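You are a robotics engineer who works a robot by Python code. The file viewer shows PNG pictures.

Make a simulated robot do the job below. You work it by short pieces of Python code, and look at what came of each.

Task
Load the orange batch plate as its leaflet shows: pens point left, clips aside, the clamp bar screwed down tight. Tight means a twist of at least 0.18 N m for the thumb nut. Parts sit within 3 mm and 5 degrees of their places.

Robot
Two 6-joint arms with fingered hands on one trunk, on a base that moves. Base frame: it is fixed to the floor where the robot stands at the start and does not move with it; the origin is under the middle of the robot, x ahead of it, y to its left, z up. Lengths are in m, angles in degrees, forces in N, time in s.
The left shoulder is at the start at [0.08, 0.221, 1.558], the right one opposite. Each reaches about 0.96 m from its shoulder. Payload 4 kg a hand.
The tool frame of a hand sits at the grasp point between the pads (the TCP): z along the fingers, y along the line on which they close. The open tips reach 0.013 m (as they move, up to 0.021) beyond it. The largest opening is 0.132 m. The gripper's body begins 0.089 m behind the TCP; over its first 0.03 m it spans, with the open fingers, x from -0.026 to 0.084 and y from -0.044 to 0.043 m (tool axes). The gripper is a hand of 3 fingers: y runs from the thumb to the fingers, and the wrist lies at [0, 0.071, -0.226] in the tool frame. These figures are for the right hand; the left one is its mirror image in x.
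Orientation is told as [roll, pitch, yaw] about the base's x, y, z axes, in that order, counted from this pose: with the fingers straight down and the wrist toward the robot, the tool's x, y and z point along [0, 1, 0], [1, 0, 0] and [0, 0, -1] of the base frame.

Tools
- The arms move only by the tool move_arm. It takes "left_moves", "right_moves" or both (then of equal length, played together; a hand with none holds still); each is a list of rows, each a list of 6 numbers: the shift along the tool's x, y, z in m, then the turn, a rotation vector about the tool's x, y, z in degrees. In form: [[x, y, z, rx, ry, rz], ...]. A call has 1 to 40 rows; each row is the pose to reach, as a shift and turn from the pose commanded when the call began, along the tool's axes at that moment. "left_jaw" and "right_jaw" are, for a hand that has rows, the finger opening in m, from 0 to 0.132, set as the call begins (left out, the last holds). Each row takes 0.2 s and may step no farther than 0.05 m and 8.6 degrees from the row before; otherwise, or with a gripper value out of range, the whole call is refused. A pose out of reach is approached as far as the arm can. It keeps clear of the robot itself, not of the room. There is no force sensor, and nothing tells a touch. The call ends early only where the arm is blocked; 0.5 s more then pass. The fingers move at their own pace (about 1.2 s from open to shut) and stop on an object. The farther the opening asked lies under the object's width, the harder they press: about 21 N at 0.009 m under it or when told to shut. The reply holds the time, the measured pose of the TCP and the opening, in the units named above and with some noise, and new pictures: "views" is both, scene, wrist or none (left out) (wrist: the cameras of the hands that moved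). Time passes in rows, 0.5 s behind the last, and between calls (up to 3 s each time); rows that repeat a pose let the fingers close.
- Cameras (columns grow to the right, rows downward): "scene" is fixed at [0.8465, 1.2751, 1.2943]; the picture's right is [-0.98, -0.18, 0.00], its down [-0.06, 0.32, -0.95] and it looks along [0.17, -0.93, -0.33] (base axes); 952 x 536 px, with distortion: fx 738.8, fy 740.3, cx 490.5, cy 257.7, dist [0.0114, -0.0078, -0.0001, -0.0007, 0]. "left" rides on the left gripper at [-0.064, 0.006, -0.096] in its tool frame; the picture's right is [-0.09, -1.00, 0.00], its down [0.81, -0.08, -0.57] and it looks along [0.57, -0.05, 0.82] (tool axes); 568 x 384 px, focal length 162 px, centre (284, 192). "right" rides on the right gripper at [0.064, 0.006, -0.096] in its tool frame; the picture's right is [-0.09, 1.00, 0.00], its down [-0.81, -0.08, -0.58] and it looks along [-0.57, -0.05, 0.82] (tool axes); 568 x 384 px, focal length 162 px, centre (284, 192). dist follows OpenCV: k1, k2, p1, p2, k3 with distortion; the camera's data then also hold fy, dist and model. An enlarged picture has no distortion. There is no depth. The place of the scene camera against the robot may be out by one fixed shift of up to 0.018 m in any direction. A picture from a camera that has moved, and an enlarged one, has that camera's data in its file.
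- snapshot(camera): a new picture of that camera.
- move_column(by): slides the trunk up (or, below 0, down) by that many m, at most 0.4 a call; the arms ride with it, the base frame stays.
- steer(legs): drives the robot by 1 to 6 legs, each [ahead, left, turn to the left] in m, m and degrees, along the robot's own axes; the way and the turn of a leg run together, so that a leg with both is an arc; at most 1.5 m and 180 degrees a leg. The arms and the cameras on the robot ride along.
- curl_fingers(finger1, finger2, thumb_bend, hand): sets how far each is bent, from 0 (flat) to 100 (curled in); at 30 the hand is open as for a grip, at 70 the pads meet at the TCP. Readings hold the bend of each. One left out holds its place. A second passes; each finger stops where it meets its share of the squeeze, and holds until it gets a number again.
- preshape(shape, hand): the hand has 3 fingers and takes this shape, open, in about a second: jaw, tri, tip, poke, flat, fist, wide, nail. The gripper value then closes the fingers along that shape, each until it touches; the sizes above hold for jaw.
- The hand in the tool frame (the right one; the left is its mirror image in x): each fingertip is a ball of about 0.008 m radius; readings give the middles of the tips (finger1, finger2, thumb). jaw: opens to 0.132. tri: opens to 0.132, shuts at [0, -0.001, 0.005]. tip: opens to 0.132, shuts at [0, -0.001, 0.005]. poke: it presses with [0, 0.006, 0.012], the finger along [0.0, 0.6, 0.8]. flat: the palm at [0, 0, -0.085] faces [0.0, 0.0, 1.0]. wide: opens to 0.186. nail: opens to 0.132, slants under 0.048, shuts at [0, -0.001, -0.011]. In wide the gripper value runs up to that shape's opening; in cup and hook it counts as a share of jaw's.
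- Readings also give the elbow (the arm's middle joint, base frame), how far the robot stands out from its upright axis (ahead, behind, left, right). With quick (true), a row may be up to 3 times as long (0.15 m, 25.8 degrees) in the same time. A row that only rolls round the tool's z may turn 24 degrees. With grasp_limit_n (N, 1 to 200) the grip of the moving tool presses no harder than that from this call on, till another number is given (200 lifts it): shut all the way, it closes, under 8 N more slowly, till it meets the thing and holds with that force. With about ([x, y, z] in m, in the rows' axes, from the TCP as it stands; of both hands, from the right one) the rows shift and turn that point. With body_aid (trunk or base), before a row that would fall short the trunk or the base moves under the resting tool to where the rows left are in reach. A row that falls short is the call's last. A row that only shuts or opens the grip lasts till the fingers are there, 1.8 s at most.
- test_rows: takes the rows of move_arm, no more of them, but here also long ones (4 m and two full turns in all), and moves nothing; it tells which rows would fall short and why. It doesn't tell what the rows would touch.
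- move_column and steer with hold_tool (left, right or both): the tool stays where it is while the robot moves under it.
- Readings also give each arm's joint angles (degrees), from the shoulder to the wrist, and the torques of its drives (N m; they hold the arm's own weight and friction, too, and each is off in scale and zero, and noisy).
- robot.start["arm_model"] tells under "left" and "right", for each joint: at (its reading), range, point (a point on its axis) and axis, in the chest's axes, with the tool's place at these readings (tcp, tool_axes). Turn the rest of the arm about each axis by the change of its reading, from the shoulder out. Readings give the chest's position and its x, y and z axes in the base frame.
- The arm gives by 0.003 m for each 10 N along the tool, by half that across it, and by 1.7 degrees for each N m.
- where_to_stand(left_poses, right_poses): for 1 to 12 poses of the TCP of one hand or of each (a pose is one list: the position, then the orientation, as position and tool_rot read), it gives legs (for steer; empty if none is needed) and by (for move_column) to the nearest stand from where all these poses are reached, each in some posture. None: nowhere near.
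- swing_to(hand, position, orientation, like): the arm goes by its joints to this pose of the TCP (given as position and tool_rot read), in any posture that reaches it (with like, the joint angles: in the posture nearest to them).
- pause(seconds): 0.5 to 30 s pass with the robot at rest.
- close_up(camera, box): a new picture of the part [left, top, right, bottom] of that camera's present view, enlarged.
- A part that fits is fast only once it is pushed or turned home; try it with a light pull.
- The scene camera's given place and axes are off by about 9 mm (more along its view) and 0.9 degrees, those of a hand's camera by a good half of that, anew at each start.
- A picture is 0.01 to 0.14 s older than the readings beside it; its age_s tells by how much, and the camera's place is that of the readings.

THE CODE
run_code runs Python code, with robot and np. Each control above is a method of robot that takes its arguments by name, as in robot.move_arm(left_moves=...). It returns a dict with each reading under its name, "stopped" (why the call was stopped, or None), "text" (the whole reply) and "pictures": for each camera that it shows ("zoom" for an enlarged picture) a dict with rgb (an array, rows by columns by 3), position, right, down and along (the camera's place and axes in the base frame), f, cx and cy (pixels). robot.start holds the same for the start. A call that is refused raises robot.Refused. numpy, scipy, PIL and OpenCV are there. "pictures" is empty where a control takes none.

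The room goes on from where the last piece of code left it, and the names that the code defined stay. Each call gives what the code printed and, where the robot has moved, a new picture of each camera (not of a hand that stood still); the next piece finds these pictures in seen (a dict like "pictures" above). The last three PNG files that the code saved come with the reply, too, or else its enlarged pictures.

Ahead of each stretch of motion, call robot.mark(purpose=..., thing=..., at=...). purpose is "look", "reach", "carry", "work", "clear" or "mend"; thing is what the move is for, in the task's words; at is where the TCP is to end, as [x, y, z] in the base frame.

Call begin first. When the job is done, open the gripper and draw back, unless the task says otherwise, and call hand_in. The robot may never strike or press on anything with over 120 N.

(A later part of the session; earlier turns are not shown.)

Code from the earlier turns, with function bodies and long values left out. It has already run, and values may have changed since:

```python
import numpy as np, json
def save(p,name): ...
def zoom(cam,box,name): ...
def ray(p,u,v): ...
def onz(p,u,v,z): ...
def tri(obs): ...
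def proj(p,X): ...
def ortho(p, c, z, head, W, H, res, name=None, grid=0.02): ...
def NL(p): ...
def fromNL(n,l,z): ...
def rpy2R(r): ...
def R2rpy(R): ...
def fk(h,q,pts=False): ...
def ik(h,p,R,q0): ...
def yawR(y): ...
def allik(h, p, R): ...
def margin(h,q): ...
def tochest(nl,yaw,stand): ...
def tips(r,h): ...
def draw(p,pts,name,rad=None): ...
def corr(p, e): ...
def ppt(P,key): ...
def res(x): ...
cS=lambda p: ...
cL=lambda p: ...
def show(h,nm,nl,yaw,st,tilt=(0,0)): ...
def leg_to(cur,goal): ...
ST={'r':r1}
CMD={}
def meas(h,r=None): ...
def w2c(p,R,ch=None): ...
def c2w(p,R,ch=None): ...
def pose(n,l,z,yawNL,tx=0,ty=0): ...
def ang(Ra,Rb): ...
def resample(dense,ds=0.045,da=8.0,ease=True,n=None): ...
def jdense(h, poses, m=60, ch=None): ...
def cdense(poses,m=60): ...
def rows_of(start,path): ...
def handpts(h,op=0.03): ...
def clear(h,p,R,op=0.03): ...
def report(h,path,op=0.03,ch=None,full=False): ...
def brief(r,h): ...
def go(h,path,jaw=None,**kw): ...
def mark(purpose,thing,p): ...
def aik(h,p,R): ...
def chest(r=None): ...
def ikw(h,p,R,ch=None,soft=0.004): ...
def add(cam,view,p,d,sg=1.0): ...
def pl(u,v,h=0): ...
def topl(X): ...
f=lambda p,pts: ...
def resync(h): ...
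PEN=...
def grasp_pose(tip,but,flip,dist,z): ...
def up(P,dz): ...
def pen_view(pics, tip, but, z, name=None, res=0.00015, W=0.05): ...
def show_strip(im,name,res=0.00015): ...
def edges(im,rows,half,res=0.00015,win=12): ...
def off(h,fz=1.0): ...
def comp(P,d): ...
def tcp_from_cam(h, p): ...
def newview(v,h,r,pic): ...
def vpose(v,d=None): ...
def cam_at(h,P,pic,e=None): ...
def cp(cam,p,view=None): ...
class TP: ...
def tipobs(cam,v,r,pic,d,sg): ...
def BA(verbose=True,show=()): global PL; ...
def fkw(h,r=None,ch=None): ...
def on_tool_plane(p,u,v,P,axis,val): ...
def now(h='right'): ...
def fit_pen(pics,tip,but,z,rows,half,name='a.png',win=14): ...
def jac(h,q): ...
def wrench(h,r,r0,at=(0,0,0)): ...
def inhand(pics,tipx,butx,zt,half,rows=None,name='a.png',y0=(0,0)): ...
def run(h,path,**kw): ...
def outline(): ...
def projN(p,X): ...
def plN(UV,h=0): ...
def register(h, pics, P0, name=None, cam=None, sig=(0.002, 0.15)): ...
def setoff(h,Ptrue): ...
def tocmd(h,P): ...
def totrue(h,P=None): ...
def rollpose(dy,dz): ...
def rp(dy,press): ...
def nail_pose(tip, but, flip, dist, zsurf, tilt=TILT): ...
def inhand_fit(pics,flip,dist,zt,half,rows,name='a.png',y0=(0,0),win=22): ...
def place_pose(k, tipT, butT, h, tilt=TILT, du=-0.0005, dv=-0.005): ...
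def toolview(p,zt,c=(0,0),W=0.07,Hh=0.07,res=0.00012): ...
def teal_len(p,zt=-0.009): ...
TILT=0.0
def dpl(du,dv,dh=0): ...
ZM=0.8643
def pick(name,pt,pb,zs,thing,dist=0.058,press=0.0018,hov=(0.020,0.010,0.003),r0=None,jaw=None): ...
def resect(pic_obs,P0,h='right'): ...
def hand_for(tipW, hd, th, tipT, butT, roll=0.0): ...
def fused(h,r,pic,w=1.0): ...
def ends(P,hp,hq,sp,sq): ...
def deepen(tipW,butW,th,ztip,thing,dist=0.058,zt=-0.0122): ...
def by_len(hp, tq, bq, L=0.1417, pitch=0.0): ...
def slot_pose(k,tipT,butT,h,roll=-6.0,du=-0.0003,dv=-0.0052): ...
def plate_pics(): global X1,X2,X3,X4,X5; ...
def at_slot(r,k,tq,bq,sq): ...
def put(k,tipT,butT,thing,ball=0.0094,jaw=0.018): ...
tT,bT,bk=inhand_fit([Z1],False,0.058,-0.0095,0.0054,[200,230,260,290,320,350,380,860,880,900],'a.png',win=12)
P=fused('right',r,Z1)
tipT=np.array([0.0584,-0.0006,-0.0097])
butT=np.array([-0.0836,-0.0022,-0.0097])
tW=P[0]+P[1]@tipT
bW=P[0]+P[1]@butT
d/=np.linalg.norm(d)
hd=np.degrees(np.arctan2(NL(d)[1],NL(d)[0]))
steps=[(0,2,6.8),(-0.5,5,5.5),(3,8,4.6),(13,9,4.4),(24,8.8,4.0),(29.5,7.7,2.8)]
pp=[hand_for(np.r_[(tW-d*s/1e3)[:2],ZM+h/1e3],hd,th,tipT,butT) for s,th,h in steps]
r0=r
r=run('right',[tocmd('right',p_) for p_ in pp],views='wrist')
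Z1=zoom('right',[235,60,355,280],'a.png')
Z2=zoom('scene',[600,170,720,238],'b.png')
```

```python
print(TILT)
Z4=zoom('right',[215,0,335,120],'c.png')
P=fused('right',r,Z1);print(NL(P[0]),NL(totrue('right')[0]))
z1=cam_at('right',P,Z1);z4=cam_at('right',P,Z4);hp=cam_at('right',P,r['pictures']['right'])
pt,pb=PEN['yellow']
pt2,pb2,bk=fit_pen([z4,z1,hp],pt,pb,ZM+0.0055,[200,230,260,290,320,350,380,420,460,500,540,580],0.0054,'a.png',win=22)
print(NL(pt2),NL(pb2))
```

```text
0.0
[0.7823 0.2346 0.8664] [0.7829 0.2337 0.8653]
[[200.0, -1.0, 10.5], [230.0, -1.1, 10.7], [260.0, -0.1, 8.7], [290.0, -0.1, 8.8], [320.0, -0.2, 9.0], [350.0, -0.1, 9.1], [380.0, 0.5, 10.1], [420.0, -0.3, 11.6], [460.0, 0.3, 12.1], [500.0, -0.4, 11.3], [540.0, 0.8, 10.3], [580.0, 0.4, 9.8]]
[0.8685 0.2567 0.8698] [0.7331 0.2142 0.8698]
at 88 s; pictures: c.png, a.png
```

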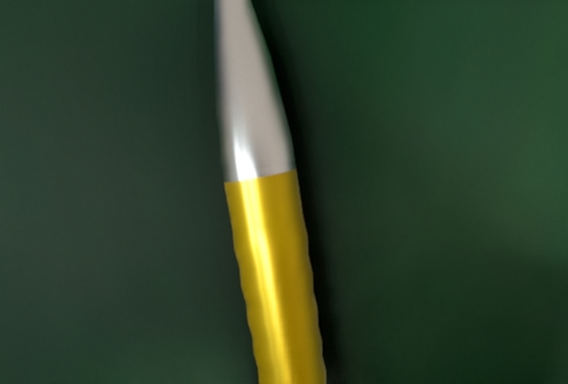

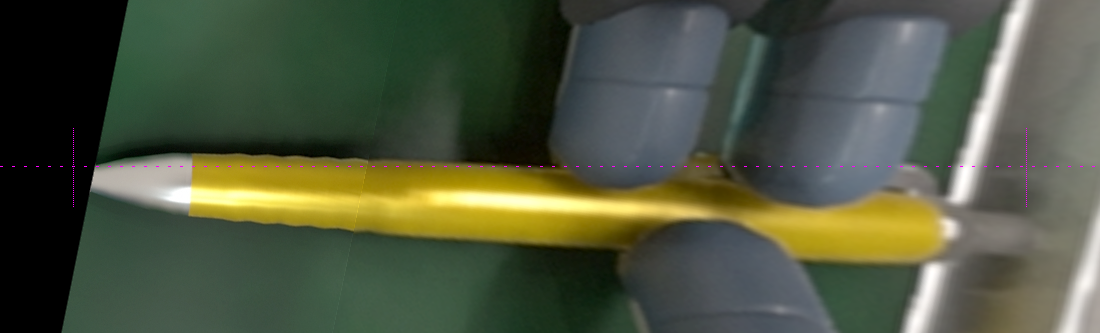

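```python
a=bk(332-184,191);b=bk(332-229,940);d=(a-b)/np.linalg.norm(a-b)
pt2=a+d*0.016;pb2=pt2-d*0.142
pt2,pb2,bk=fit_pen([z4,z1,hp],pt2,pb2,ZM+0.0055,[200,230,260,290,320,350,380,420,460,500,540],0.0054,'a.png',win=8)
print(NL(pt2),NL(pb2))
s2=cp('scene',Z2)
X,e=tri([(z4,260,176),(s2,243,229)]);print('cone end',NL(X),e)
X,e=tri([(z1,281,281),(s2,624,284)]);print('barrel end',NL(X),e)
```

```text
[[200.0, 0.0, 9.5], [230.0, 0.0, 10.1], [260.0, 0.0, 10.3], [290.0, 0.0, 10.4], [320.0, 0.0, 10.6], [350.0, -0.0, 10.9], [380.0, -0.0, 11.0], [420.0, -0.1, 11.1], [460.0, 0.0, 11.3], [500.0, 0.0, 11.3], [540.0, 0.1, 11.4]]
[0.8668 0.2581 0.8698] [0.7291 0.2239 0.8698]
cone end [0.8515 0.2542 0.8704] [1.0154898664188825e-06, 1.0154898663120621e-06]
barrel end [0.7455 0.2285 0.8715] [0.00011188750448546335, 0.00011188750448547116]
at 88 s; pictures: a.png
```

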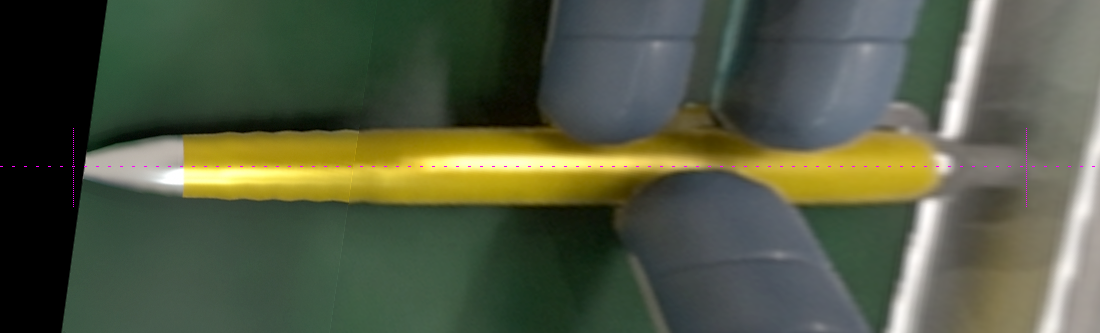

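```python
PEN['yellow']=(pt2,pb2)
setoff('right',(np.r_[P[0][:2],CMD['right'][0][2]+0.0008],P[1]))
def gpose(pt,pb,zs,dist=0.058,tilt=-3.5):
    G=nail_pose(pt,pb,False,dist,zs,tilt);return (G[0]+G[1][:,1]*0.0008,G[1])
G=gpose(pt2,pb2,ZM,0.059);c=CMD['right'];mark('mend','yellow pen',G[0])
Gc=tocmd('right',G);mid=cdense([up(c,0.005),up(Gc,0.004)],5)
path=[up(c,0.004),mid[2],up(Gc,0.003),up(Gc,-0.0024)]
r0=ST['r']
r=run('right',path,jaw=0.018,grasp_limit_n=200,views='wrist');print(r['right_fingertips'],'F',wrench('right',r,r0)[0])
Z1=zoom('right',[235,60,355,280],'a.png');Z2=zoom('scene',[600,170,720,238],'b.png')
```

```text
t 89.7 stopped None right [0.8085 0.2414 0.8604] rot [0.0, -3.3, -112.2] w 0.0184 q [4.8, 10.9, 0.0, 67.3, 34.7, -91.6, 67.6] trunk 0.029
   err tool [-2.3 -0.8 -2.8] [ 0.08  0.07 -0.36]
[[0.0119, 0.0167, -0.0107], [-0.012, 0.0166, -0.011], [-0.0003, -0.0161, -0.0129]] F [-3.2 -1.5 -2.2]
at 90 s; pictures: scene, right, a.png, b.png
```

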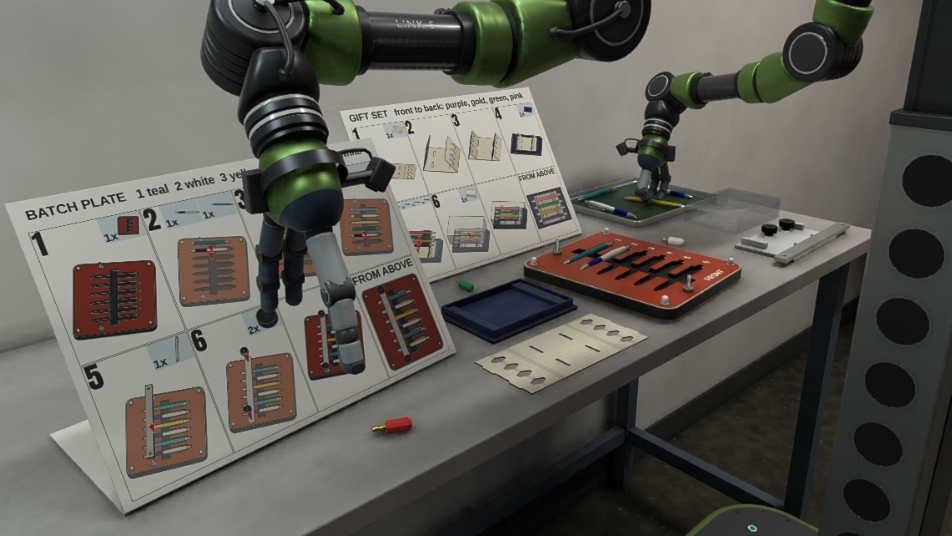

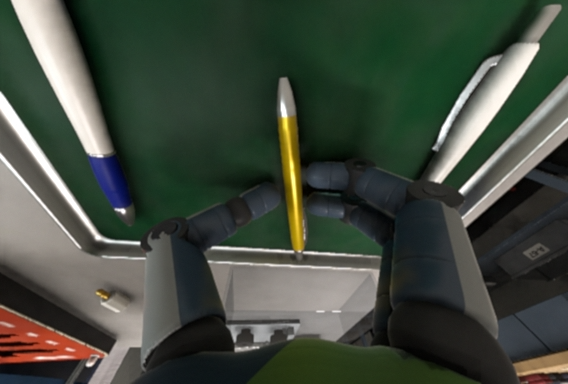

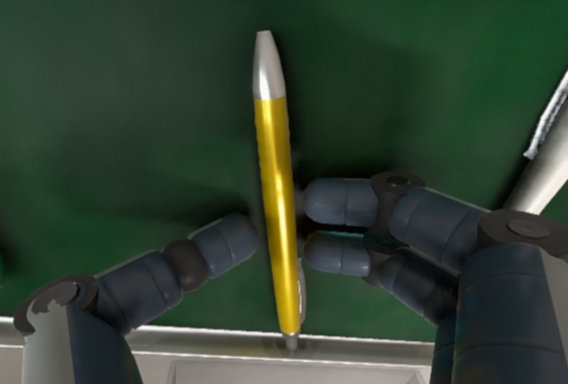

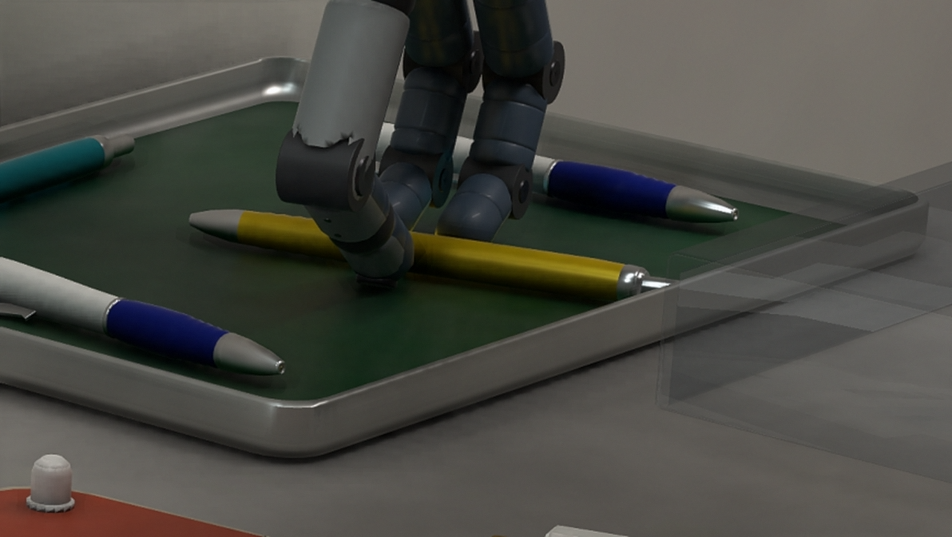

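```python
r=go('right',[CMD['right']],jaw=0.0,grasp_limit_n=4,views='wrist');print(r['right_fingertips'],'F',wrench('right',r,r0)[0])
Z1=zoom('right',[235,50,355,270],'b.png');Z2=zoom('scene',[600,170,720,238],'c.png')
tT,bT,bk=inhand_fit([Z1],False,0.062,-0.0097,0.0054,[200,230,260,290,320,350,380,880,900],'a.png',win=12)
print(tT,bT)
```

```text
t 91.0 stopped None right [0.8093 0.2401 0.8602] rot [0.1, -3.2, -112.3] w 0.0101 q [4.8, 11.0, 0.0, 67.2, 34.7, -91.5, 67.6] trunk 0.029
   err tool [-1.9  0.7 -2.5] [ 0.18  0.16 -0.26]
[[0.0121, 0.0115, -0.0111], [-0.0119, 0.0109, -0.0107], [-0.0004, -0.0121, -0.0135]] F [-1.7 -2.5  0. ]
[[200.0, 0.1, 9.6], [230.0, 0.0, 10.3], [260.0, 0.1, 10.5], [290.0, -0.1, 10.5], [320.0, 0.1, 10.8], [350.0, 0.0, 10.9], [380.0, -0.1, 10.9], [880.0, 0.3, 11.5], [900.0, -0.4, 10.2]]
[ 0.0619 -0.0016 -0.0097] [-0.0799 -0.0005 -0.0097]
at 91 s; pictures: scene, right, b.png, c.png, a.png
```

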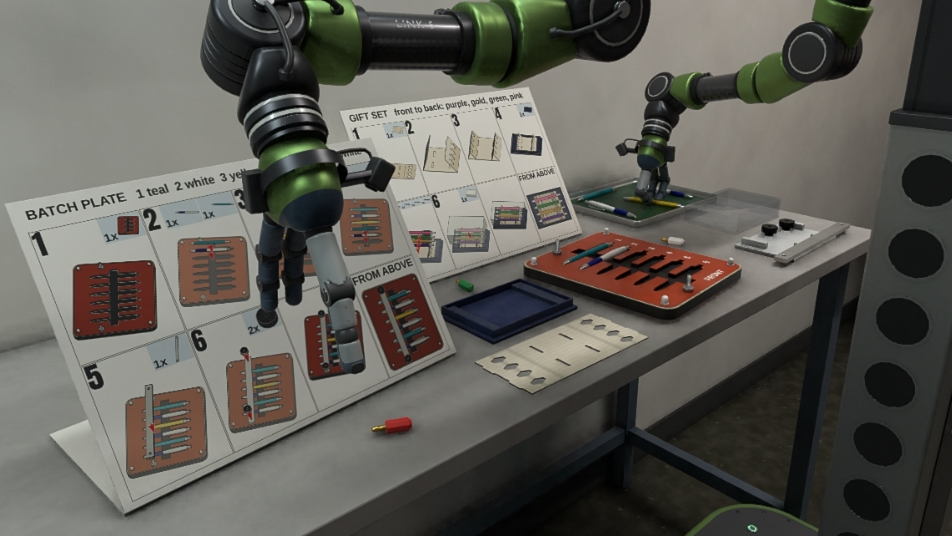

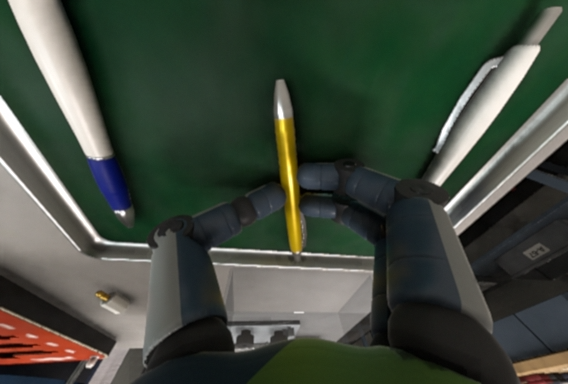

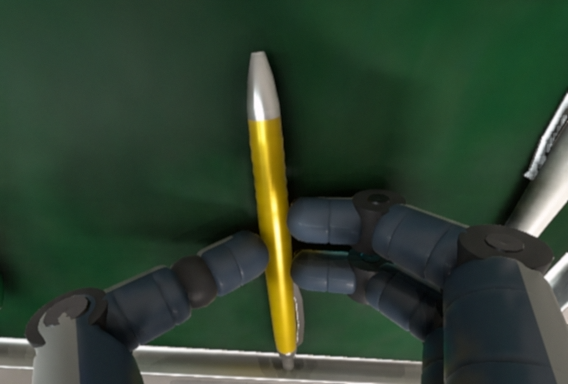

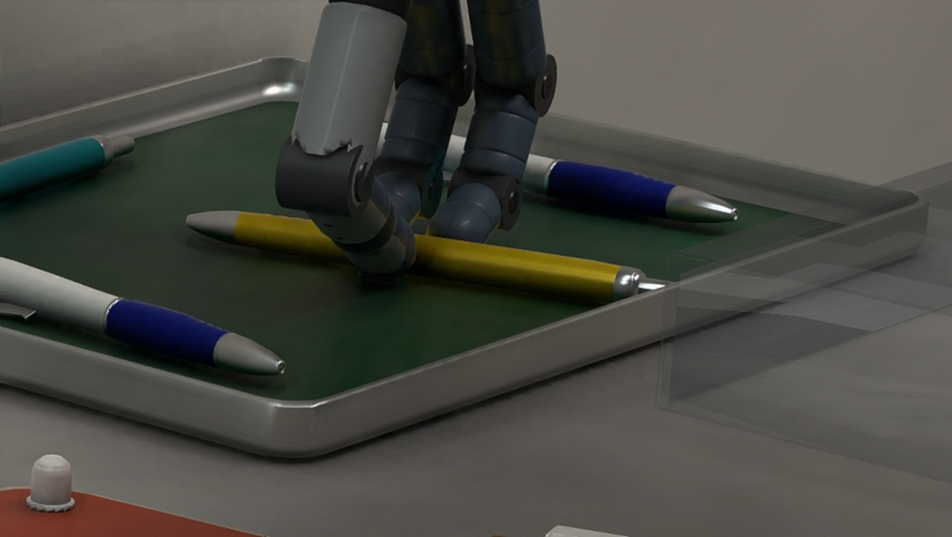

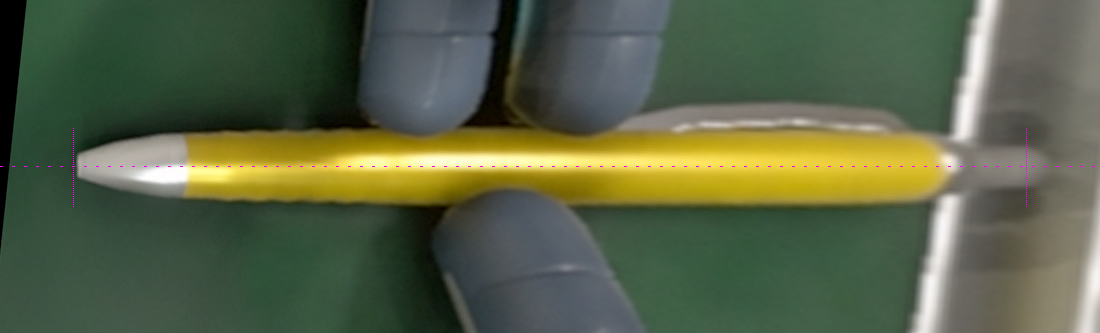

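```python
P=fused('right',r,Z1);print(NL(P[0]),NL(totrue('right')[0]))
tipT=np.array([0.0618,-0.0016,-0.0101]);butT=np.array([-0.0802,-0.0005,-0.0101])
tW=P[0]+P[1]@tipT;bW=P[0]+P[1]@butT;print(NL(tW),NL(bW))
d=(tW-bW);d[2]=0;d/=np.linalg.norm(d);hd=np.degrees(np.arctan2(NL(d)[1],NL(d)[0]));print(hd)
D=(NL(tW)[0]-0.8402)/NL(d)[0]*1e3;print(D)
steps=[(-5,1.5,6.8),(-6,6,5.6),(-1,9.5,4.8),(15,9.3,4.4),(D,7.8,2.9)]
pp=[hand_for(np.r_[(tW-d*s/1e3)[:2],ZM+h/1e3],hd,th,tipT,butT,roll=-3.3) for s,th,h in steps]
mark('carry','yellow pen',pp[-1][0]);r0=r
r=run('right',[tocmd('right',p_) for p_ in pp],views='wrist');print(r['right_fingertips'])
Z1=zoom('right',[235,50,355,270],'a.png');Z2=zoom('scene',[600,170,720,238],'b.png')
```

```text
[0.8096 0.2414 0.8597] [0.8101 0.2419 0.8585]
[0.869  0.2585 0.8698] [0.7315 0.2229 0.8697]
14.537331925578519
29.736072575910832
t 92.8 stopped None right [0.7809 0.2338 0.8667] rot [-7.8, -3.4, -111.9] w 0.0059 q [4.7, 10.8, 0.0, 68.1, 32.3, -97.9, 72.6] trunk 0.029
   err tool [-0.1 -0.8 -1.9] [-0.2   0.03 -0.04]
[[0.0116, 0.0088, -0.0103], [-0.0117, 0.0088, -0.0117], [-0.0003, -0.0115, -0.0135]]
at 93 s; pictures: scene, right, a.png, b.png
```

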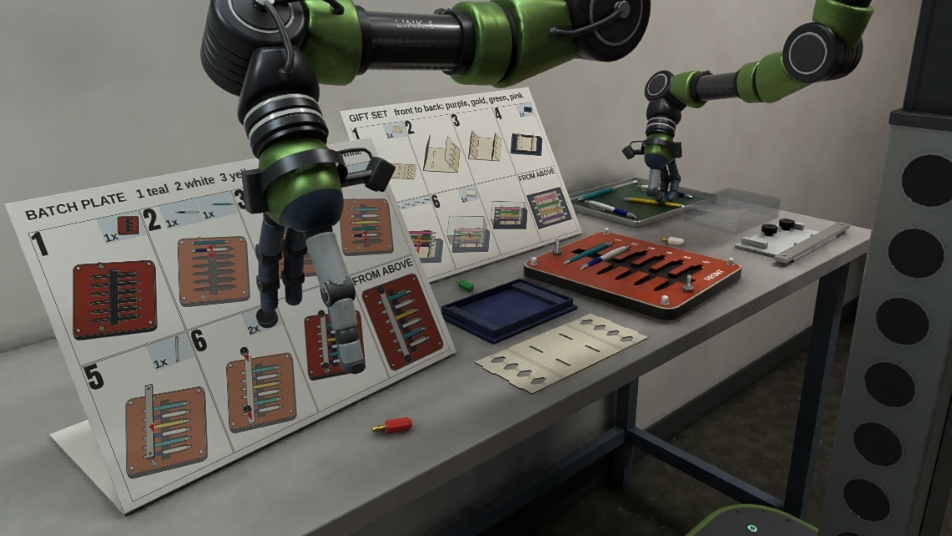

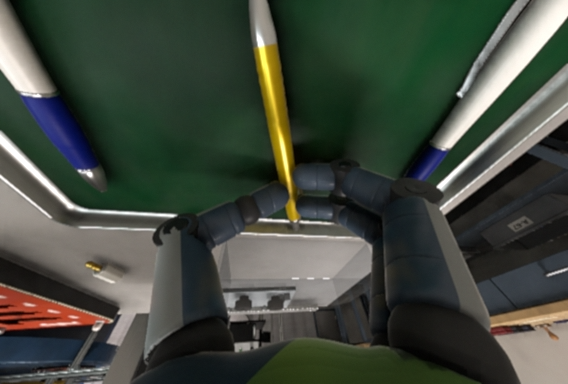

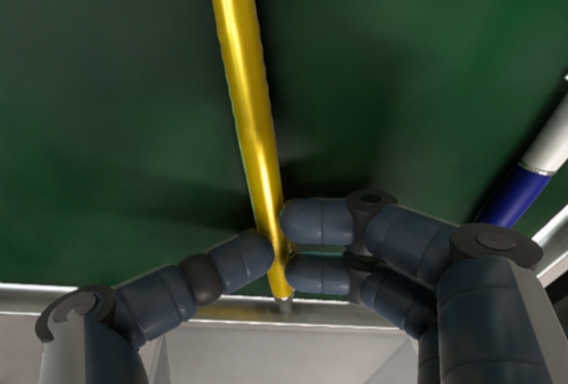

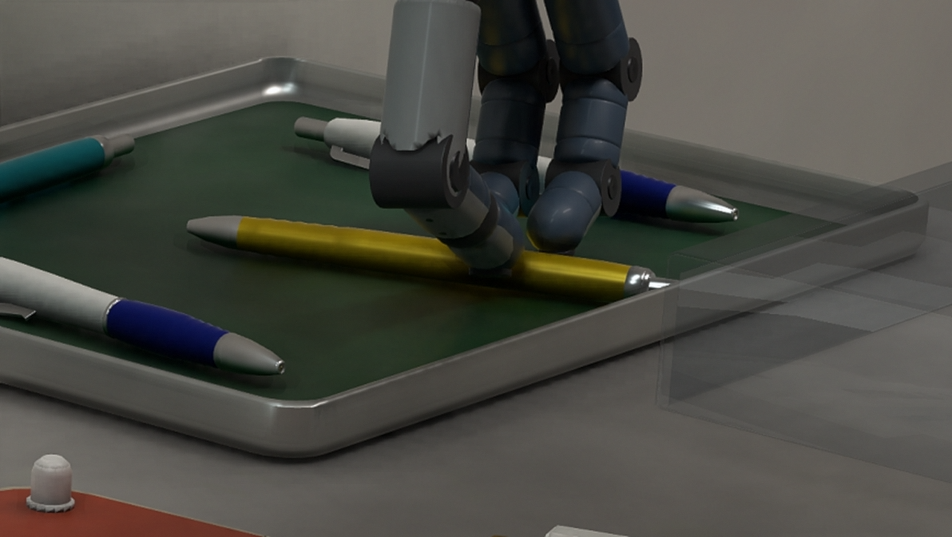

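```python
import linecache
print(pick.__code__.co_filename, gpose.__code__.co_filename)
ks=[k for k in linecache.cache if k.startswith(pick.__code__.co_filename[:5])]
print(len(ks),ks[:3],ks[-3:])
```

```text
code87 code110
11 ['code8', 'code80', 'code81'] ['code87', 'code88', 'code89']
at 93 s; pictures: none, as the robot has not moved
```

```python
for i in range(4,40):
    x=globals().get('r%d'%i)
    if isinstance(x,dict) and 'right_fingertips' in x:
        t=np.array(x['right_fingertips'])*1e3
        print(i,x['time_s'],x['right_shape'],'w',x['right_grip_width'],'z',x['right_position'][2],'rot',x['right_tool_rot'],'f y,z',t[:2,1].round(1),t[:2,2].round(1),'th',t[2,1:].round(1),x['right_bend'])
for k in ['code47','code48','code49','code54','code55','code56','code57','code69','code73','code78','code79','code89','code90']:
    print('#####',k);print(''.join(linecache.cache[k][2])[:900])
```

```text
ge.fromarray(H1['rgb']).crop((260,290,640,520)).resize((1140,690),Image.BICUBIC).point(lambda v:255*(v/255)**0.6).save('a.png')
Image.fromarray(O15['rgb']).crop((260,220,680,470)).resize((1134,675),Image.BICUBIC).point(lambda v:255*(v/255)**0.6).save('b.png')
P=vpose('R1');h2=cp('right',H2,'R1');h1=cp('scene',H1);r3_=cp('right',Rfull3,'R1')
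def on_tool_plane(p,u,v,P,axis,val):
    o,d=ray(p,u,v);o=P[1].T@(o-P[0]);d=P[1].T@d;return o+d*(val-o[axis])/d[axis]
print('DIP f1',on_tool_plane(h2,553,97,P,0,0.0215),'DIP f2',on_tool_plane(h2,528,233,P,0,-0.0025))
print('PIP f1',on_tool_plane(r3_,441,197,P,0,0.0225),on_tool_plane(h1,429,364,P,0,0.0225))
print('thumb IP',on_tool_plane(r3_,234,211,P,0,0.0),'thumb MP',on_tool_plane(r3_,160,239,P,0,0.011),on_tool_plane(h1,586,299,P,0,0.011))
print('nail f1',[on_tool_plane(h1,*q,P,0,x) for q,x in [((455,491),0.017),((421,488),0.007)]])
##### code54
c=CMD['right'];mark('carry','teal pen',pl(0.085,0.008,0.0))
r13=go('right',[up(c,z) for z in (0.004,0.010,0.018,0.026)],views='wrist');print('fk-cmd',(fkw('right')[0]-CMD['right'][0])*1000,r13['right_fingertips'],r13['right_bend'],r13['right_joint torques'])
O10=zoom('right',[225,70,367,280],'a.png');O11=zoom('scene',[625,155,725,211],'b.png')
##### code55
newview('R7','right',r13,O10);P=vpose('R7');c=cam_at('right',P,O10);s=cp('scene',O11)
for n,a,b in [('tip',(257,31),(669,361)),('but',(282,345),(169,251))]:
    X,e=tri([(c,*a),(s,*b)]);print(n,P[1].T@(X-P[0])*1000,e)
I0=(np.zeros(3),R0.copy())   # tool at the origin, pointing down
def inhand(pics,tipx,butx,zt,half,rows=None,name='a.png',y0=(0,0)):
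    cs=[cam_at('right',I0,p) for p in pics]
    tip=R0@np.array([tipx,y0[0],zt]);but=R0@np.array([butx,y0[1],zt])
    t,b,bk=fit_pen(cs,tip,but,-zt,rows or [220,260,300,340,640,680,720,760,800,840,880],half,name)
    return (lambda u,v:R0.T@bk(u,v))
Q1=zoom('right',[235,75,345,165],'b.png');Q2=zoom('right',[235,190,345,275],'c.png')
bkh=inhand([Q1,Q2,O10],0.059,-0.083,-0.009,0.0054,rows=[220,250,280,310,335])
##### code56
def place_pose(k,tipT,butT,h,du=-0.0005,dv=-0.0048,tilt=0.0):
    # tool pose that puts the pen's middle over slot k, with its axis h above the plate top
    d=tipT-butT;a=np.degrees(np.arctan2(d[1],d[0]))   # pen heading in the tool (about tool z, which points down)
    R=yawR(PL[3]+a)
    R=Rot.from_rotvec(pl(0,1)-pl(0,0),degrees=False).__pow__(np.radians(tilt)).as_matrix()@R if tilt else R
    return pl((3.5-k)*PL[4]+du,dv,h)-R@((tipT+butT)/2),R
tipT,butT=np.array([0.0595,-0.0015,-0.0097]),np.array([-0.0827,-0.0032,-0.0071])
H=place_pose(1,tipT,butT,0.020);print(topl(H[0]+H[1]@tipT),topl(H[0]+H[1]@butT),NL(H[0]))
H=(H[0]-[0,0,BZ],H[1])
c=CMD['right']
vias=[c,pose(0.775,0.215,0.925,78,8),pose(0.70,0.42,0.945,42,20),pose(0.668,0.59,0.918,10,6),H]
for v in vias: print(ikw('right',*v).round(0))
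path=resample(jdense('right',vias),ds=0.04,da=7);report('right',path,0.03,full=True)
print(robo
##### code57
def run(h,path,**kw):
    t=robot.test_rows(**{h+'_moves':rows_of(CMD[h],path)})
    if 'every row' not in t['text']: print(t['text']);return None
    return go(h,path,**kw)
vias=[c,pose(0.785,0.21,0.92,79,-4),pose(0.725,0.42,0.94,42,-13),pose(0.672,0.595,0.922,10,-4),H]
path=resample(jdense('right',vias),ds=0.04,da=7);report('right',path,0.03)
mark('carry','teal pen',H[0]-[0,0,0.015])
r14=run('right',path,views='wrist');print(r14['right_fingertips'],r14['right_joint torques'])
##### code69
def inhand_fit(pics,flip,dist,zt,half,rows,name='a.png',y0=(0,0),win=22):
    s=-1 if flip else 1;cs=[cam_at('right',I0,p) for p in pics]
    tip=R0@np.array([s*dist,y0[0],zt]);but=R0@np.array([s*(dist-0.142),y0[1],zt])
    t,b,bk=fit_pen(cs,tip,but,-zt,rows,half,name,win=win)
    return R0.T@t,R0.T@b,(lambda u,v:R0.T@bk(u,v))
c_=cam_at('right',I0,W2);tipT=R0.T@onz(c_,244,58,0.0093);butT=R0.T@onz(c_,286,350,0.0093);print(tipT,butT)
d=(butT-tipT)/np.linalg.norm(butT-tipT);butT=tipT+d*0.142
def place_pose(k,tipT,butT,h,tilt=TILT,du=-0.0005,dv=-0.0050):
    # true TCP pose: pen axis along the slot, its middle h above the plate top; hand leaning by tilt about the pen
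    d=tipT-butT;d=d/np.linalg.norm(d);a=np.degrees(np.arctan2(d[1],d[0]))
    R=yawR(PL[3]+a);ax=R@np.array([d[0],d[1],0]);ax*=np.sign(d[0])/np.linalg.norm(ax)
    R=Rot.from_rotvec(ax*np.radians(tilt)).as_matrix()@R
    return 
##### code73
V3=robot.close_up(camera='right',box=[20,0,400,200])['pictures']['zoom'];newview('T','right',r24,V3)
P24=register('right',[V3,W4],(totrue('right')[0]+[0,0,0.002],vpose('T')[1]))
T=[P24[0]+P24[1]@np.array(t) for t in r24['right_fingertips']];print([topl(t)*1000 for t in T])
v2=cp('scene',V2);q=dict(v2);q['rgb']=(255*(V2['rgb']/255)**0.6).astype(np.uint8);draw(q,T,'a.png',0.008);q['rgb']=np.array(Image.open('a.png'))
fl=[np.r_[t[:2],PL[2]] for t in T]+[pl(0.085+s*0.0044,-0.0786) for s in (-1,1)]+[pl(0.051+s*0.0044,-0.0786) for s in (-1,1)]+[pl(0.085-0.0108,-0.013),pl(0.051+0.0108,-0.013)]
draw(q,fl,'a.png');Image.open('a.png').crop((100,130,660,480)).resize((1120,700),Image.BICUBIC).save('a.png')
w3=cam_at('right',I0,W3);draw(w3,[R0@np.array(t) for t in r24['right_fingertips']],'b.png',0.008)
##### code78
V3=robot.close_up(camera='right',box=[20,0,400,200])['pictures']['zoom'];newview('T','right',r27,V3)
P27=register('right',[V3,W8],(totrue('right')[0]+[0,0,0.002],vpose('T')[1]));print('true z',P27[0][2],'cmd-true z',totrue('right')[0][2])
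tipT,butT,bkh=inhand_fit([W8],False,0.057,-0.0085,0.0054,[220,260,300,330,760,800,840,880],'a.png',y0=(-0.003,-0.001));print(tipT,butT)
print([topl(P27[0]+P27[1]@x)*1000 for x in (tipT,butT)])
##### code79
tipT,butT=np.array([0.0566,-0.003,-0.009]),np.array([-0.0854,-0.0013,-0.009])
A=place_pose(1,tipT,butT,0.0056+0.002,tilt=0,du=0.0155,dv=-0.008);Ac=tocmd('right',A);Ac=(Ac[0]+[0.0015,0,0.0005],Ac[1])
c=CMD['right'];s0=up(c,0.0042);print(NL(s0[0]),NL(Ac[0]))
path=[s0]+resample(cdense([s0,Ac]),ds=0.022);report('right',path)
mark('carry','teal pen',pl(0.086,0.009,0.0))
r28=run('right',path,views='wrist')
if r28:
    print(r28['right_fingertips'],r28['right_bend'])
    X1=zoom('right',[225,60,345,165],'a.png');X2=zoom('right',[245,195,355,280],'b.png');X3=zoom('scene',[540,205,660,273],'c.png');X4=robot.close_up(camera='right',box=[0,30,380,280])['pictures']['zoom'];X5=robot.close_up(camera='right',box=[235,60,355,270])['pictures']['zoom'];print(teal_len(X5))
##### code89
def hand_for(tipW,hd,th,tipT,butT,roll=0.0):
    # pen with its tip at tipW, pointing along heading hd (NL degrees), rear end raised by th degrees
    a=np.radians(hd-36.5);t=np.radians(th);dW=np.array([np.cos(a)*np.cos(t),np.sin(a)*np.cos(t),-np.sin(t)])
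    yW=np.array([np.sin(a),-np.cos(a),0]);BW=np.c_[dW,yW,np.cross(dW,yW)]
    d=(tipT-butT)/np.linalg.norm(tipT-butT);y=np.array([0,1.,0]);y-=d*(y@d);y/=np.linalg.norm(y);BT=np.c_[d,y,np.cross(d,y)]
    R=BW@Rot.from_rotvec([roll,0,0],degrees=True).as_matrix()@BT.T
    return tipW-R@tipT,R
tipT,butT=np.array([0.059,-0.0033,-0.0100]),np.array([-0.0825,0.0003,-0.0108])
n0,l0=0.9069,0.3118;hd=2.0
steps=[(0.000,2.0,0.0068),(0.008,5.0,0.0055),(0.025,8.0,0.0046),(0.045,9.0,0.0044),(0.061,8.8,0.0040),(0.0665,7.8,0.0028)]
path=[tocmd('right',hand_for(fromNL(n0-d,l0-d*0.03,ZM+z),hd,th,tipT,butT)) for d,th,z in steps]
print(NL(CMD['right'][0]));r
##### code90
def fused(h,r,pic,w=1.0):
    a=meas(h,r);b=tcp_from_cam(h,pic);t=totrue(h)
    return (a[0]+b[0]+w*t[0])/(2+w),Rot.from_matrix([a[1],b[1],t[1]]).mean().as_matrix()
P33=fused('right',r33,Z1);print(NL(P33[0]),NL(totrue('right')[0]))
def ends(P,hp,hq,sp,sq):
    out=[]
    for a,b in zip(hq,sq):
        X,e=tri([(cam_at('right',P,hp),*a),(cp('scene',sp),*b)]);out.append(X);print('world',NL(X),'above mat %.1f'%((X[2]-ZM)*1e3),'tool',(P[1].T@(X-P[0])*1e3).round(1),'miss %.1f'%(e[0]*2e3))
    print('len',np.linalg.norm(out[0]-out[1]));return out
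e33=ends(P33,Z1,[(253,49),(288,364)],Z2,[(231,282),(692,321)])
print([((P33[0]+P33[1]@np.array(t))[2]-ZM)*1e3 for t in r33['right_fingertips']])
at 93 s; pictures: none, as the robot has not moved
```

```python
for i in range(4,42):
    x=globals().get('r%d'%i)
    if isinstance(x,dict) and 'right_fingertips' in x:
        t=np.array(x['right_fingertips'])*1e3
        print(i,x['time_s'],x['right_shape'],'w',x['right_grip_width'],'z',x['right_position'][2],'rot',x['right_tool_rot'][:2],'f y,z',t[:2,1].round(1),t[:2,2].round(1),'th',t[2,1:].round(1),x['right_bend'])
print(r['right_bend'],r0['right_bend'])
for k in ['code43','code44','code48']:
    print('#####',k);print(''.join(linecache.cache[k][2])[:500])
```

```text
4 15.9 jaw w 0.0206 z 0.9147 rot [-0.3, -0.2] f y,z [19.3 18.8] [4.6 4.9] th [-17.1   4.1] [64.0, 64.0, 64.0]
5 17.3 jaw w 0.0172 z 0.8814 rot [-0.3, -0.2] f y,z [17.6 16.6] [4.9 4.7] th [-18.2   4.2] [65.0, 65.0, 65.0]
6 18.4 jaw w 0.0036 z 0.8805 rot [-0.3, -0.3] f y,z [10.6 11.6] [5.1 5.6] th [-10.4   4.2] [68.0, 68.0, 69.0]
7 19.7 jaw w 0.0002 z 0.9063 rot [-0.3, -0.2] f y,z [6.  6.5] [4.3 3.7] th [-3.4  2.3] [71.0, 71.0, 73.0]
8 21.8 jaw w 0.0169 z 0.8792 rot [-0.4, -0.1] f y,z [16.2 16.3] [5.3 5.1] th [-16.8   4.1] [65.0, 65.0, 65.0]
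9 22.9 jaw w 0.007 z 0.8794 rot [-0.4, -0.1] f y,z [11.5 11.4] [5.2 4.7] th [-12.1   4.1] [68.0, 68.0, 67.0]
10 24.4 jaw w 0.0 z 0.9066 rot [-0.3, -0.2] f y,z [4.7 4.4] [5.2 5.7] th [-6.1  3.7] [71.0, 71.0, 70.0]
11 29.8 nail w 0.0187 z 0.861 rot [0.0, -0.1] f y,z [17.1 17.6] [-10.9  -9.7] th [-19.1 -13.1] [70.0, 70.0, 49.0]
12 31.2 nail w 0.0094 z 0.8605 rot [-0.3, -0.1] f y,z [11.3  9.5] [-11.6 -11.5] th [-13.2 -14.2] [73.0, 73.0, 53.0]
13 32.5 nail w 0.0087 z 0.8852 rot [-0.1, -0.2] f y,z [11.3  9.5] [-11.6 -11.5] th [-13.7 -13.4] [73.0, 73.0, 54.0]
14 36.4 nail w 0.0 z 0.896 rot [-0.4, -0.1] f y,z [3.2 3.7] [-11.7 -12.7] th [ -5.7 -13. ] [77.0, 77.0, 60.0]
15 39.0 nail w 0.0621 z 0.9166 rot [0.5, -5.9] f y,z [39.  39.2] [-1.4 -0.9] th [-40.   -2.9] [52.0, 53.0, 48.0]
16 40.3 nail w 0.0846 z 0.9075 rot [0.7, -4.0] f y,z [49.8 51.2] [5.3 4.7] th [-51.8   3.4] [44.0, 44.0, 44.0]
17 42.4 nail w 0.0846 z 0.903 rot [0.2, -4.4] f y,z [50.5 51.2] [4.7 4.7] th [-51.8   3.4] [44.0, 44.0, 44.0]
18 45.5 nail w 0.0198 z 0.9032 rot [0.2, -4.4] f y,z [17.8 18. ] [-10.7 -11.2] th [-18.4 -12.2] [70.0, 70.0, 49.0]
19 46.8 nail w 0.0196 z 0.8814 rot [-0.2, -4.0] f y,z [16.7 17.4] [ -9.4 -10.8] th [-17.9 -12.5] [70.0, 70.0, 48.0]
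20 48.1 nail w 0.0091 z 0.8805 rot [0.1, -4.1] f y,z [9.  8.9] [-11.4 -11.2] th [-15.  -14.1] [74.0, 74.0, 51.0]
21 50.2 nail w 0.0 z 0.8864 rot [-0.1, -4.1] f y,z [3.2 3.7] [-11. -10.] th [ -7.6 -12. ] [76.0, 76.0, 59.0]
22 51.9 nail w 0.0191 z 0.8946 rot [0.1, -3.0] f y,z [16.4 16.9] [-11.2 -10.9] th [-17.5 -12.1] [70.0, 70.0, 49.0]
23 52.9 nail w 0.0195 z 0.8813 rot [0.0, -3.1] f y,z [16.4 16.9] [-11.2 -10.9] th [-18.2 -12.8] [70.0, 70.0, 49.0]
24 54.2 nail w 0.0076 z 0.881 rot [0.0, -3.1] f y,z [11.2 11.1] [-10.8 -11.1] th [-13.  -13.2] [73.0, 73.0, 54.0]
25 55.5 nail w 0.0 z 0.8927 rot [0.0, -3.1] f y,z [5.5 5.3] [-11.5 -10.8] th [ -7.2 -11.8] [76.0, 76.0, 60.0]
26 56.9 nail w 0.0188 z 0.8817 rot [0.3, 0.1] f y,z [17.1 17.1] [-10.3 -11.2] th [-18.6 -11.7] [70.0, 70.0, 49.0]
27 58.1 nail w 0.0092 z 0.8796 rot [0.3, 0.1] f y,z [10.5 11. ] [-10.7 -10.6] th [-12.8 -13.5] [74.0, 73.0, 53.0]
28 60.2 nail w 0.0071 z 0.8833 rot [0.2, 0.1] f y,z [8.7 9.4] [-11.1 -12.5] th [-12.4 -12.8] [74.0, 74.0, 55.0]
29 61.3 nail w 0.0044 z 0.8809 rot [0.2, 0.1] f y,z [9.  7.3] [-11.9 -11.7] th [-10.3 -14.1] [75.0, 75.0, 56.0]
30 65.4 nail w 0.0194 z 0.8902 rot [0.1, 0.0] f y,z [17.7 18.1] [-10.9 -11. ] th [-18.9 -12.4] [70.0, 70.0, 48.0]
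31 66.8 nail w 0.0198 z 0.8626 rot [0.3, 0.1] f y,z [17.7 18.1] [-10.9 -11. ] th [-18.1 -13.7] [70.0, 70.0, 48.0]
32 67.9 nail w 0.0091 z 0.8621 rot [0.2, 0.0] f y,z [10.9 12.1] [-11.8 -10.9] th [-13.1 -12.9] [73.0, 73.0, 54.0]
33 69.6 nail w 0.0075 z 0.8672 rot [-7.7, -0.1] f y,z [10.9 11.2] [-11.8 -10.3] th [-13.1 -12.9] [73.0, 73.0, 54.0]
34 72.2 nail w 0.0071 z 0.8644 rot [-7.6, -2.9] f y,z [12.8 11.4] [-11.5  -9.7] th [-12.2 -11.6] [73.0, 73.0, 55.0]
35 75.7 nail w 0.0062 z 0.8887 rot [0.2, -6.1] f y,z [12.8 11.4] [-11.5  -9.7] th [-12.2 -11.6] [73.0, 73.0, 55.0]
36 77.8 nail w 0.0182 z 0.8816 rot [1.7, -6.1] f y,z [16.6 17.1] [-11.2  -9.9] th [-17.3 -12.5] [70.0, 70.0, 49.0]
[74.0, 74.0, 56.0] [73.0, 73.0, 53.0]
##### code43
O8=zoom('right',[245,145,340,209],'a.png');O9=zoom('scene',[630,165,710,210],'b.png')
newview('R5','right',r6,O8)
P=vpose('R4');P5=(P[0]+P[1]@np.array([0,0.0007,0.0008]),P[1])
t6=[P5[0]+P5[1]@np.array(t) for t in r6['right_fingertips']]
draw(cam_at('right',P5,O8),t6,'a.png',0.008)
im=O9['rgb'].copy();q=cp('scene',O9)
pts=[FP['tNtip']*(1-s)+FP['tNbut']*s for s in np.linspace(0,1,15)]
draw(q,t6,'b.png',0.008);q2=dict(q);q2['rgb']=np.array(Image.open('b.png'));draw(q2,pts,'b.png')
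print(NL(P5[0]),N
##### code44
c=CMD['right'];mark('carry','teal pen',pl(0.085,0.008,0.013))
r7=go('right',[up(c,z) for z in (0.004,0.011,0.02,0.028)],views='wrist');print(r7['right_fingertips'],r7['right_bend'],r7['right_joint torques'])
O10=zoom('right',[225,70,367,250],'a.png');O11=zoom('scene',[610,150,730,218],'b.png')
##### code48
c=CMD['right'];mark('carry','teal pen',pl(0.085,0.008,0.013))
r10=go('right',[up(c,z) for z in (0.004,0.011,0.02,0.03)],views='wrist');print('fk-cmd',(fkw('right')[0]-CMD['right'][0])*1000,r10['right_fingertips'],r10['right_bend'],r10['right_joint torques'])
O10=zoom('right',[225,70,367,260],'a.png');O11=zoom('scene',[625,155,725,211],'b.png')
at 93 s; pictures: none, as the robot has not moved
```

```python
Z4=zoom('right',[215,0,335,120],'c.png')
P=fused('right',r,Z1);print(NL(P[0]),NL(totrue('right')[0]))
z1=cam_at('right',P,Z1);z4=cam_at('right',P,Z4);hp=cam_at('right',P,r['pictures']['right'])
a=onz(hp,266,46,ZM+0.0055);b=onz(z1,281,295,ZM+0.0055);d=(a-b)/np.linalg.norm(a-b)
pt2=a+d*0.0165;pb2=pt2-d*0.142
pt2,pb2,bk=fit_pen([z4,z1,hp],pt2,pb2,ZM+0.0055,[200,230,260,290,320,350,380,420,460,500,540],0.0054,'a.png',win=9)
print(NL(pt2),NL(pb2))
```

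```text
[0.7804 0.2338 0.8661] [0.78   0.2337 0.8657]
[[200.0, -0.0, 9.6], [230.0, 0.0, 10.1], [260.0, 0.0, 10.3], [290.0, 0.0, 10.5], [320.0, 0.0, 10.6], [350.0, 0.1, 10.8], [380.0, -0.0, 11.2], [420.0, -0.0, 11.3], [460.0, -0.0, 11.3], [500.0, 0.1, 11.4], [540.0, 0.0, 11.5]]
[0.8665 0.2634 0.8698] [0.7311 0.2209 0.8698]
at 93 s; pictures: c.png, a.png
```

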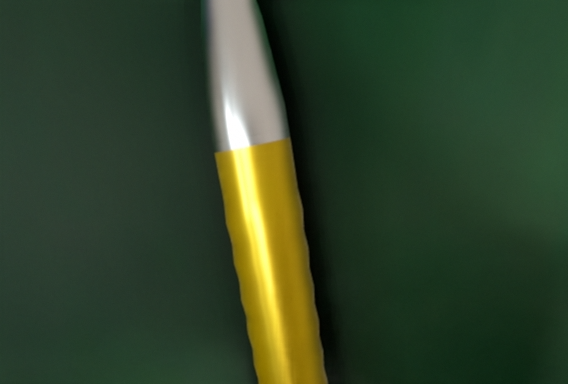

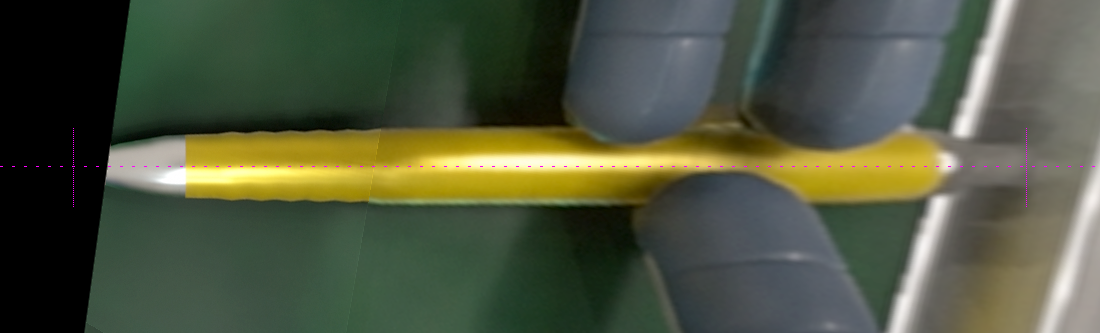

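```python
pb2=pb2+fromNL(0,-0.0008,0);pt2=pt2+fromNL(0,-0.0005,0)
PEN['yellow']=(pt2,pb2)
setoff('right',(np.r_[P[0][:2],CMD['right'][0][2]+0.0008],P[1]))
G=gpose(pt2,pb2,ZM,0.063);c=CMD['right'];mark('mend','yellow pen',G[0])
Gc=tocmd('right',G);mid=cdense([up(c,0.005),up(Gc,0.004)],5)
path=[up(c,0.004),mid[3],up(Gc,0.003),up(Gc,0.0005),up(Gc,-0.0013)]
r0=ST['r']
r=run('right',path,jaw=0.018,grasp_limit_n=200,views='wrist');print(r['right_fingertips'],'F',wrench('right',r,r0)[0])
Z1=zoom('right',[235,50,355,270],'a.png');Z2=zoom('scene',[600,170,720,238],'b.png')
```

```text
t 94.8 stopped None right [0.8056 0.2433 0.8628] rot [0.2, -3.5, -108.8] w 0.0183 q [4.3, 10.7, 0.0, 67.7, 33.8, -93.2, 65.2] trunk 0.029
   err tool [-1.3 -2.6 -4.2] [-0.19  0.28 -0.21]
[[0.0124, 0.0167, -0.0116], [-0.0124, 0.0156, -0.0112], [0.0001, -0.017, -0.013]] F [-1.5 -1.4 -0.3]
at 95 s; pictures: scene, right, a.png, b.png
```

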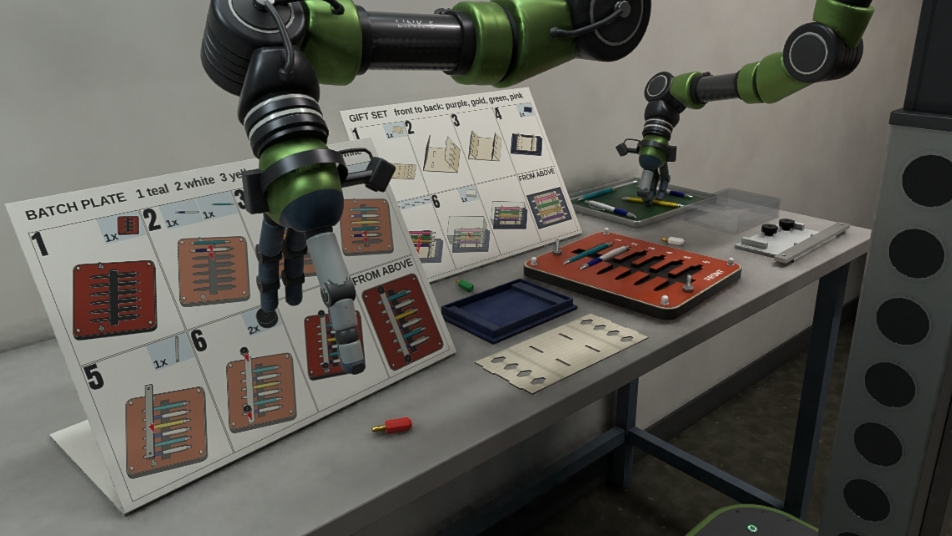

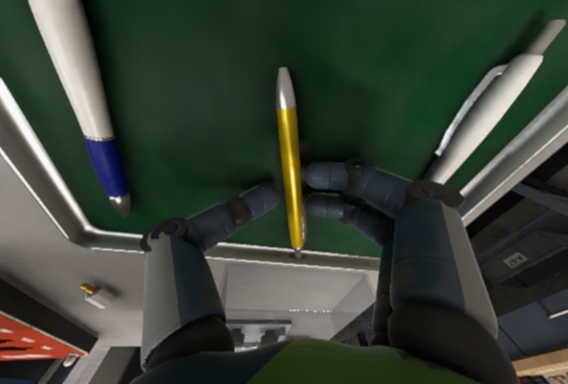

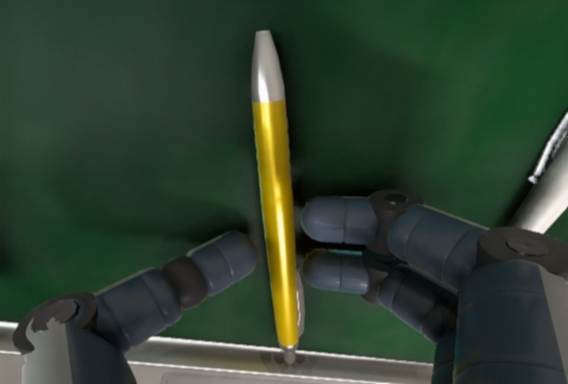

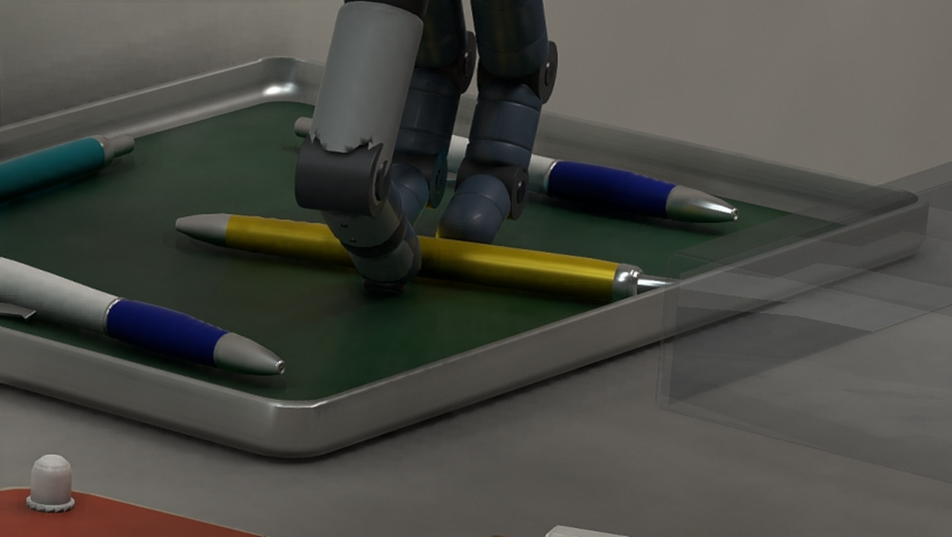

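```python
print(by_len(Z1,(262,30),(290,364),L=0.1417))
tT,bT,bk=inhand_fit([Z1],False,0.068,-0.0097,0.0054,[200,230,260,290,320,350,380,420,460,500,880,900],'a.png',win=12)
print(tT,bT)
print(NL(tcp_from_cam('right',Z1)[0]),NL(totrue('right')[0]),NL(fkw('right')[0]))
for x in [r]: print(x['right_joint torques'])
print(r0['right_joint torques'])
B=zoom('scene',[630,185,674,212],'b.png')
```

```text
(array([ 0.0661,  0.0001, -0.0114]), array([-0.0756,  0.0006, -0.0114]))
[[200.0, 0.0, 9.4], [230.0, 0.0, 10.0], [260.0, -0.0, 10.1], [290.0, 0.0, 10.3], [320.0, -0.0, 10.5], [350.0, -0.0, 10.7], [380.0, 0.0, 10.9], [420.0, -0.1, 11.1], [460.0, -0.1, 11.1], [500.0, -0.0, 11.3], [880.0, -0.1, 10.1], [900.0, 0.1, 10.4]]
[ 0.0679  0.0001 -0.0097] [-0.0739  0.0005 -0.0097]
[0.8053 0.2446 0.8614] [0.807  0.242  0.8596] [0.8067 0.2428 0.8618]
[0.72, 11.5, -0.42, 5.15, 0.13, 0.12, -0.27]
[-0.11, 9.35, -0.28, 5.13, 0.28, -0.3, -0.14]
at 95 s; pictures: a.png, b.png
```

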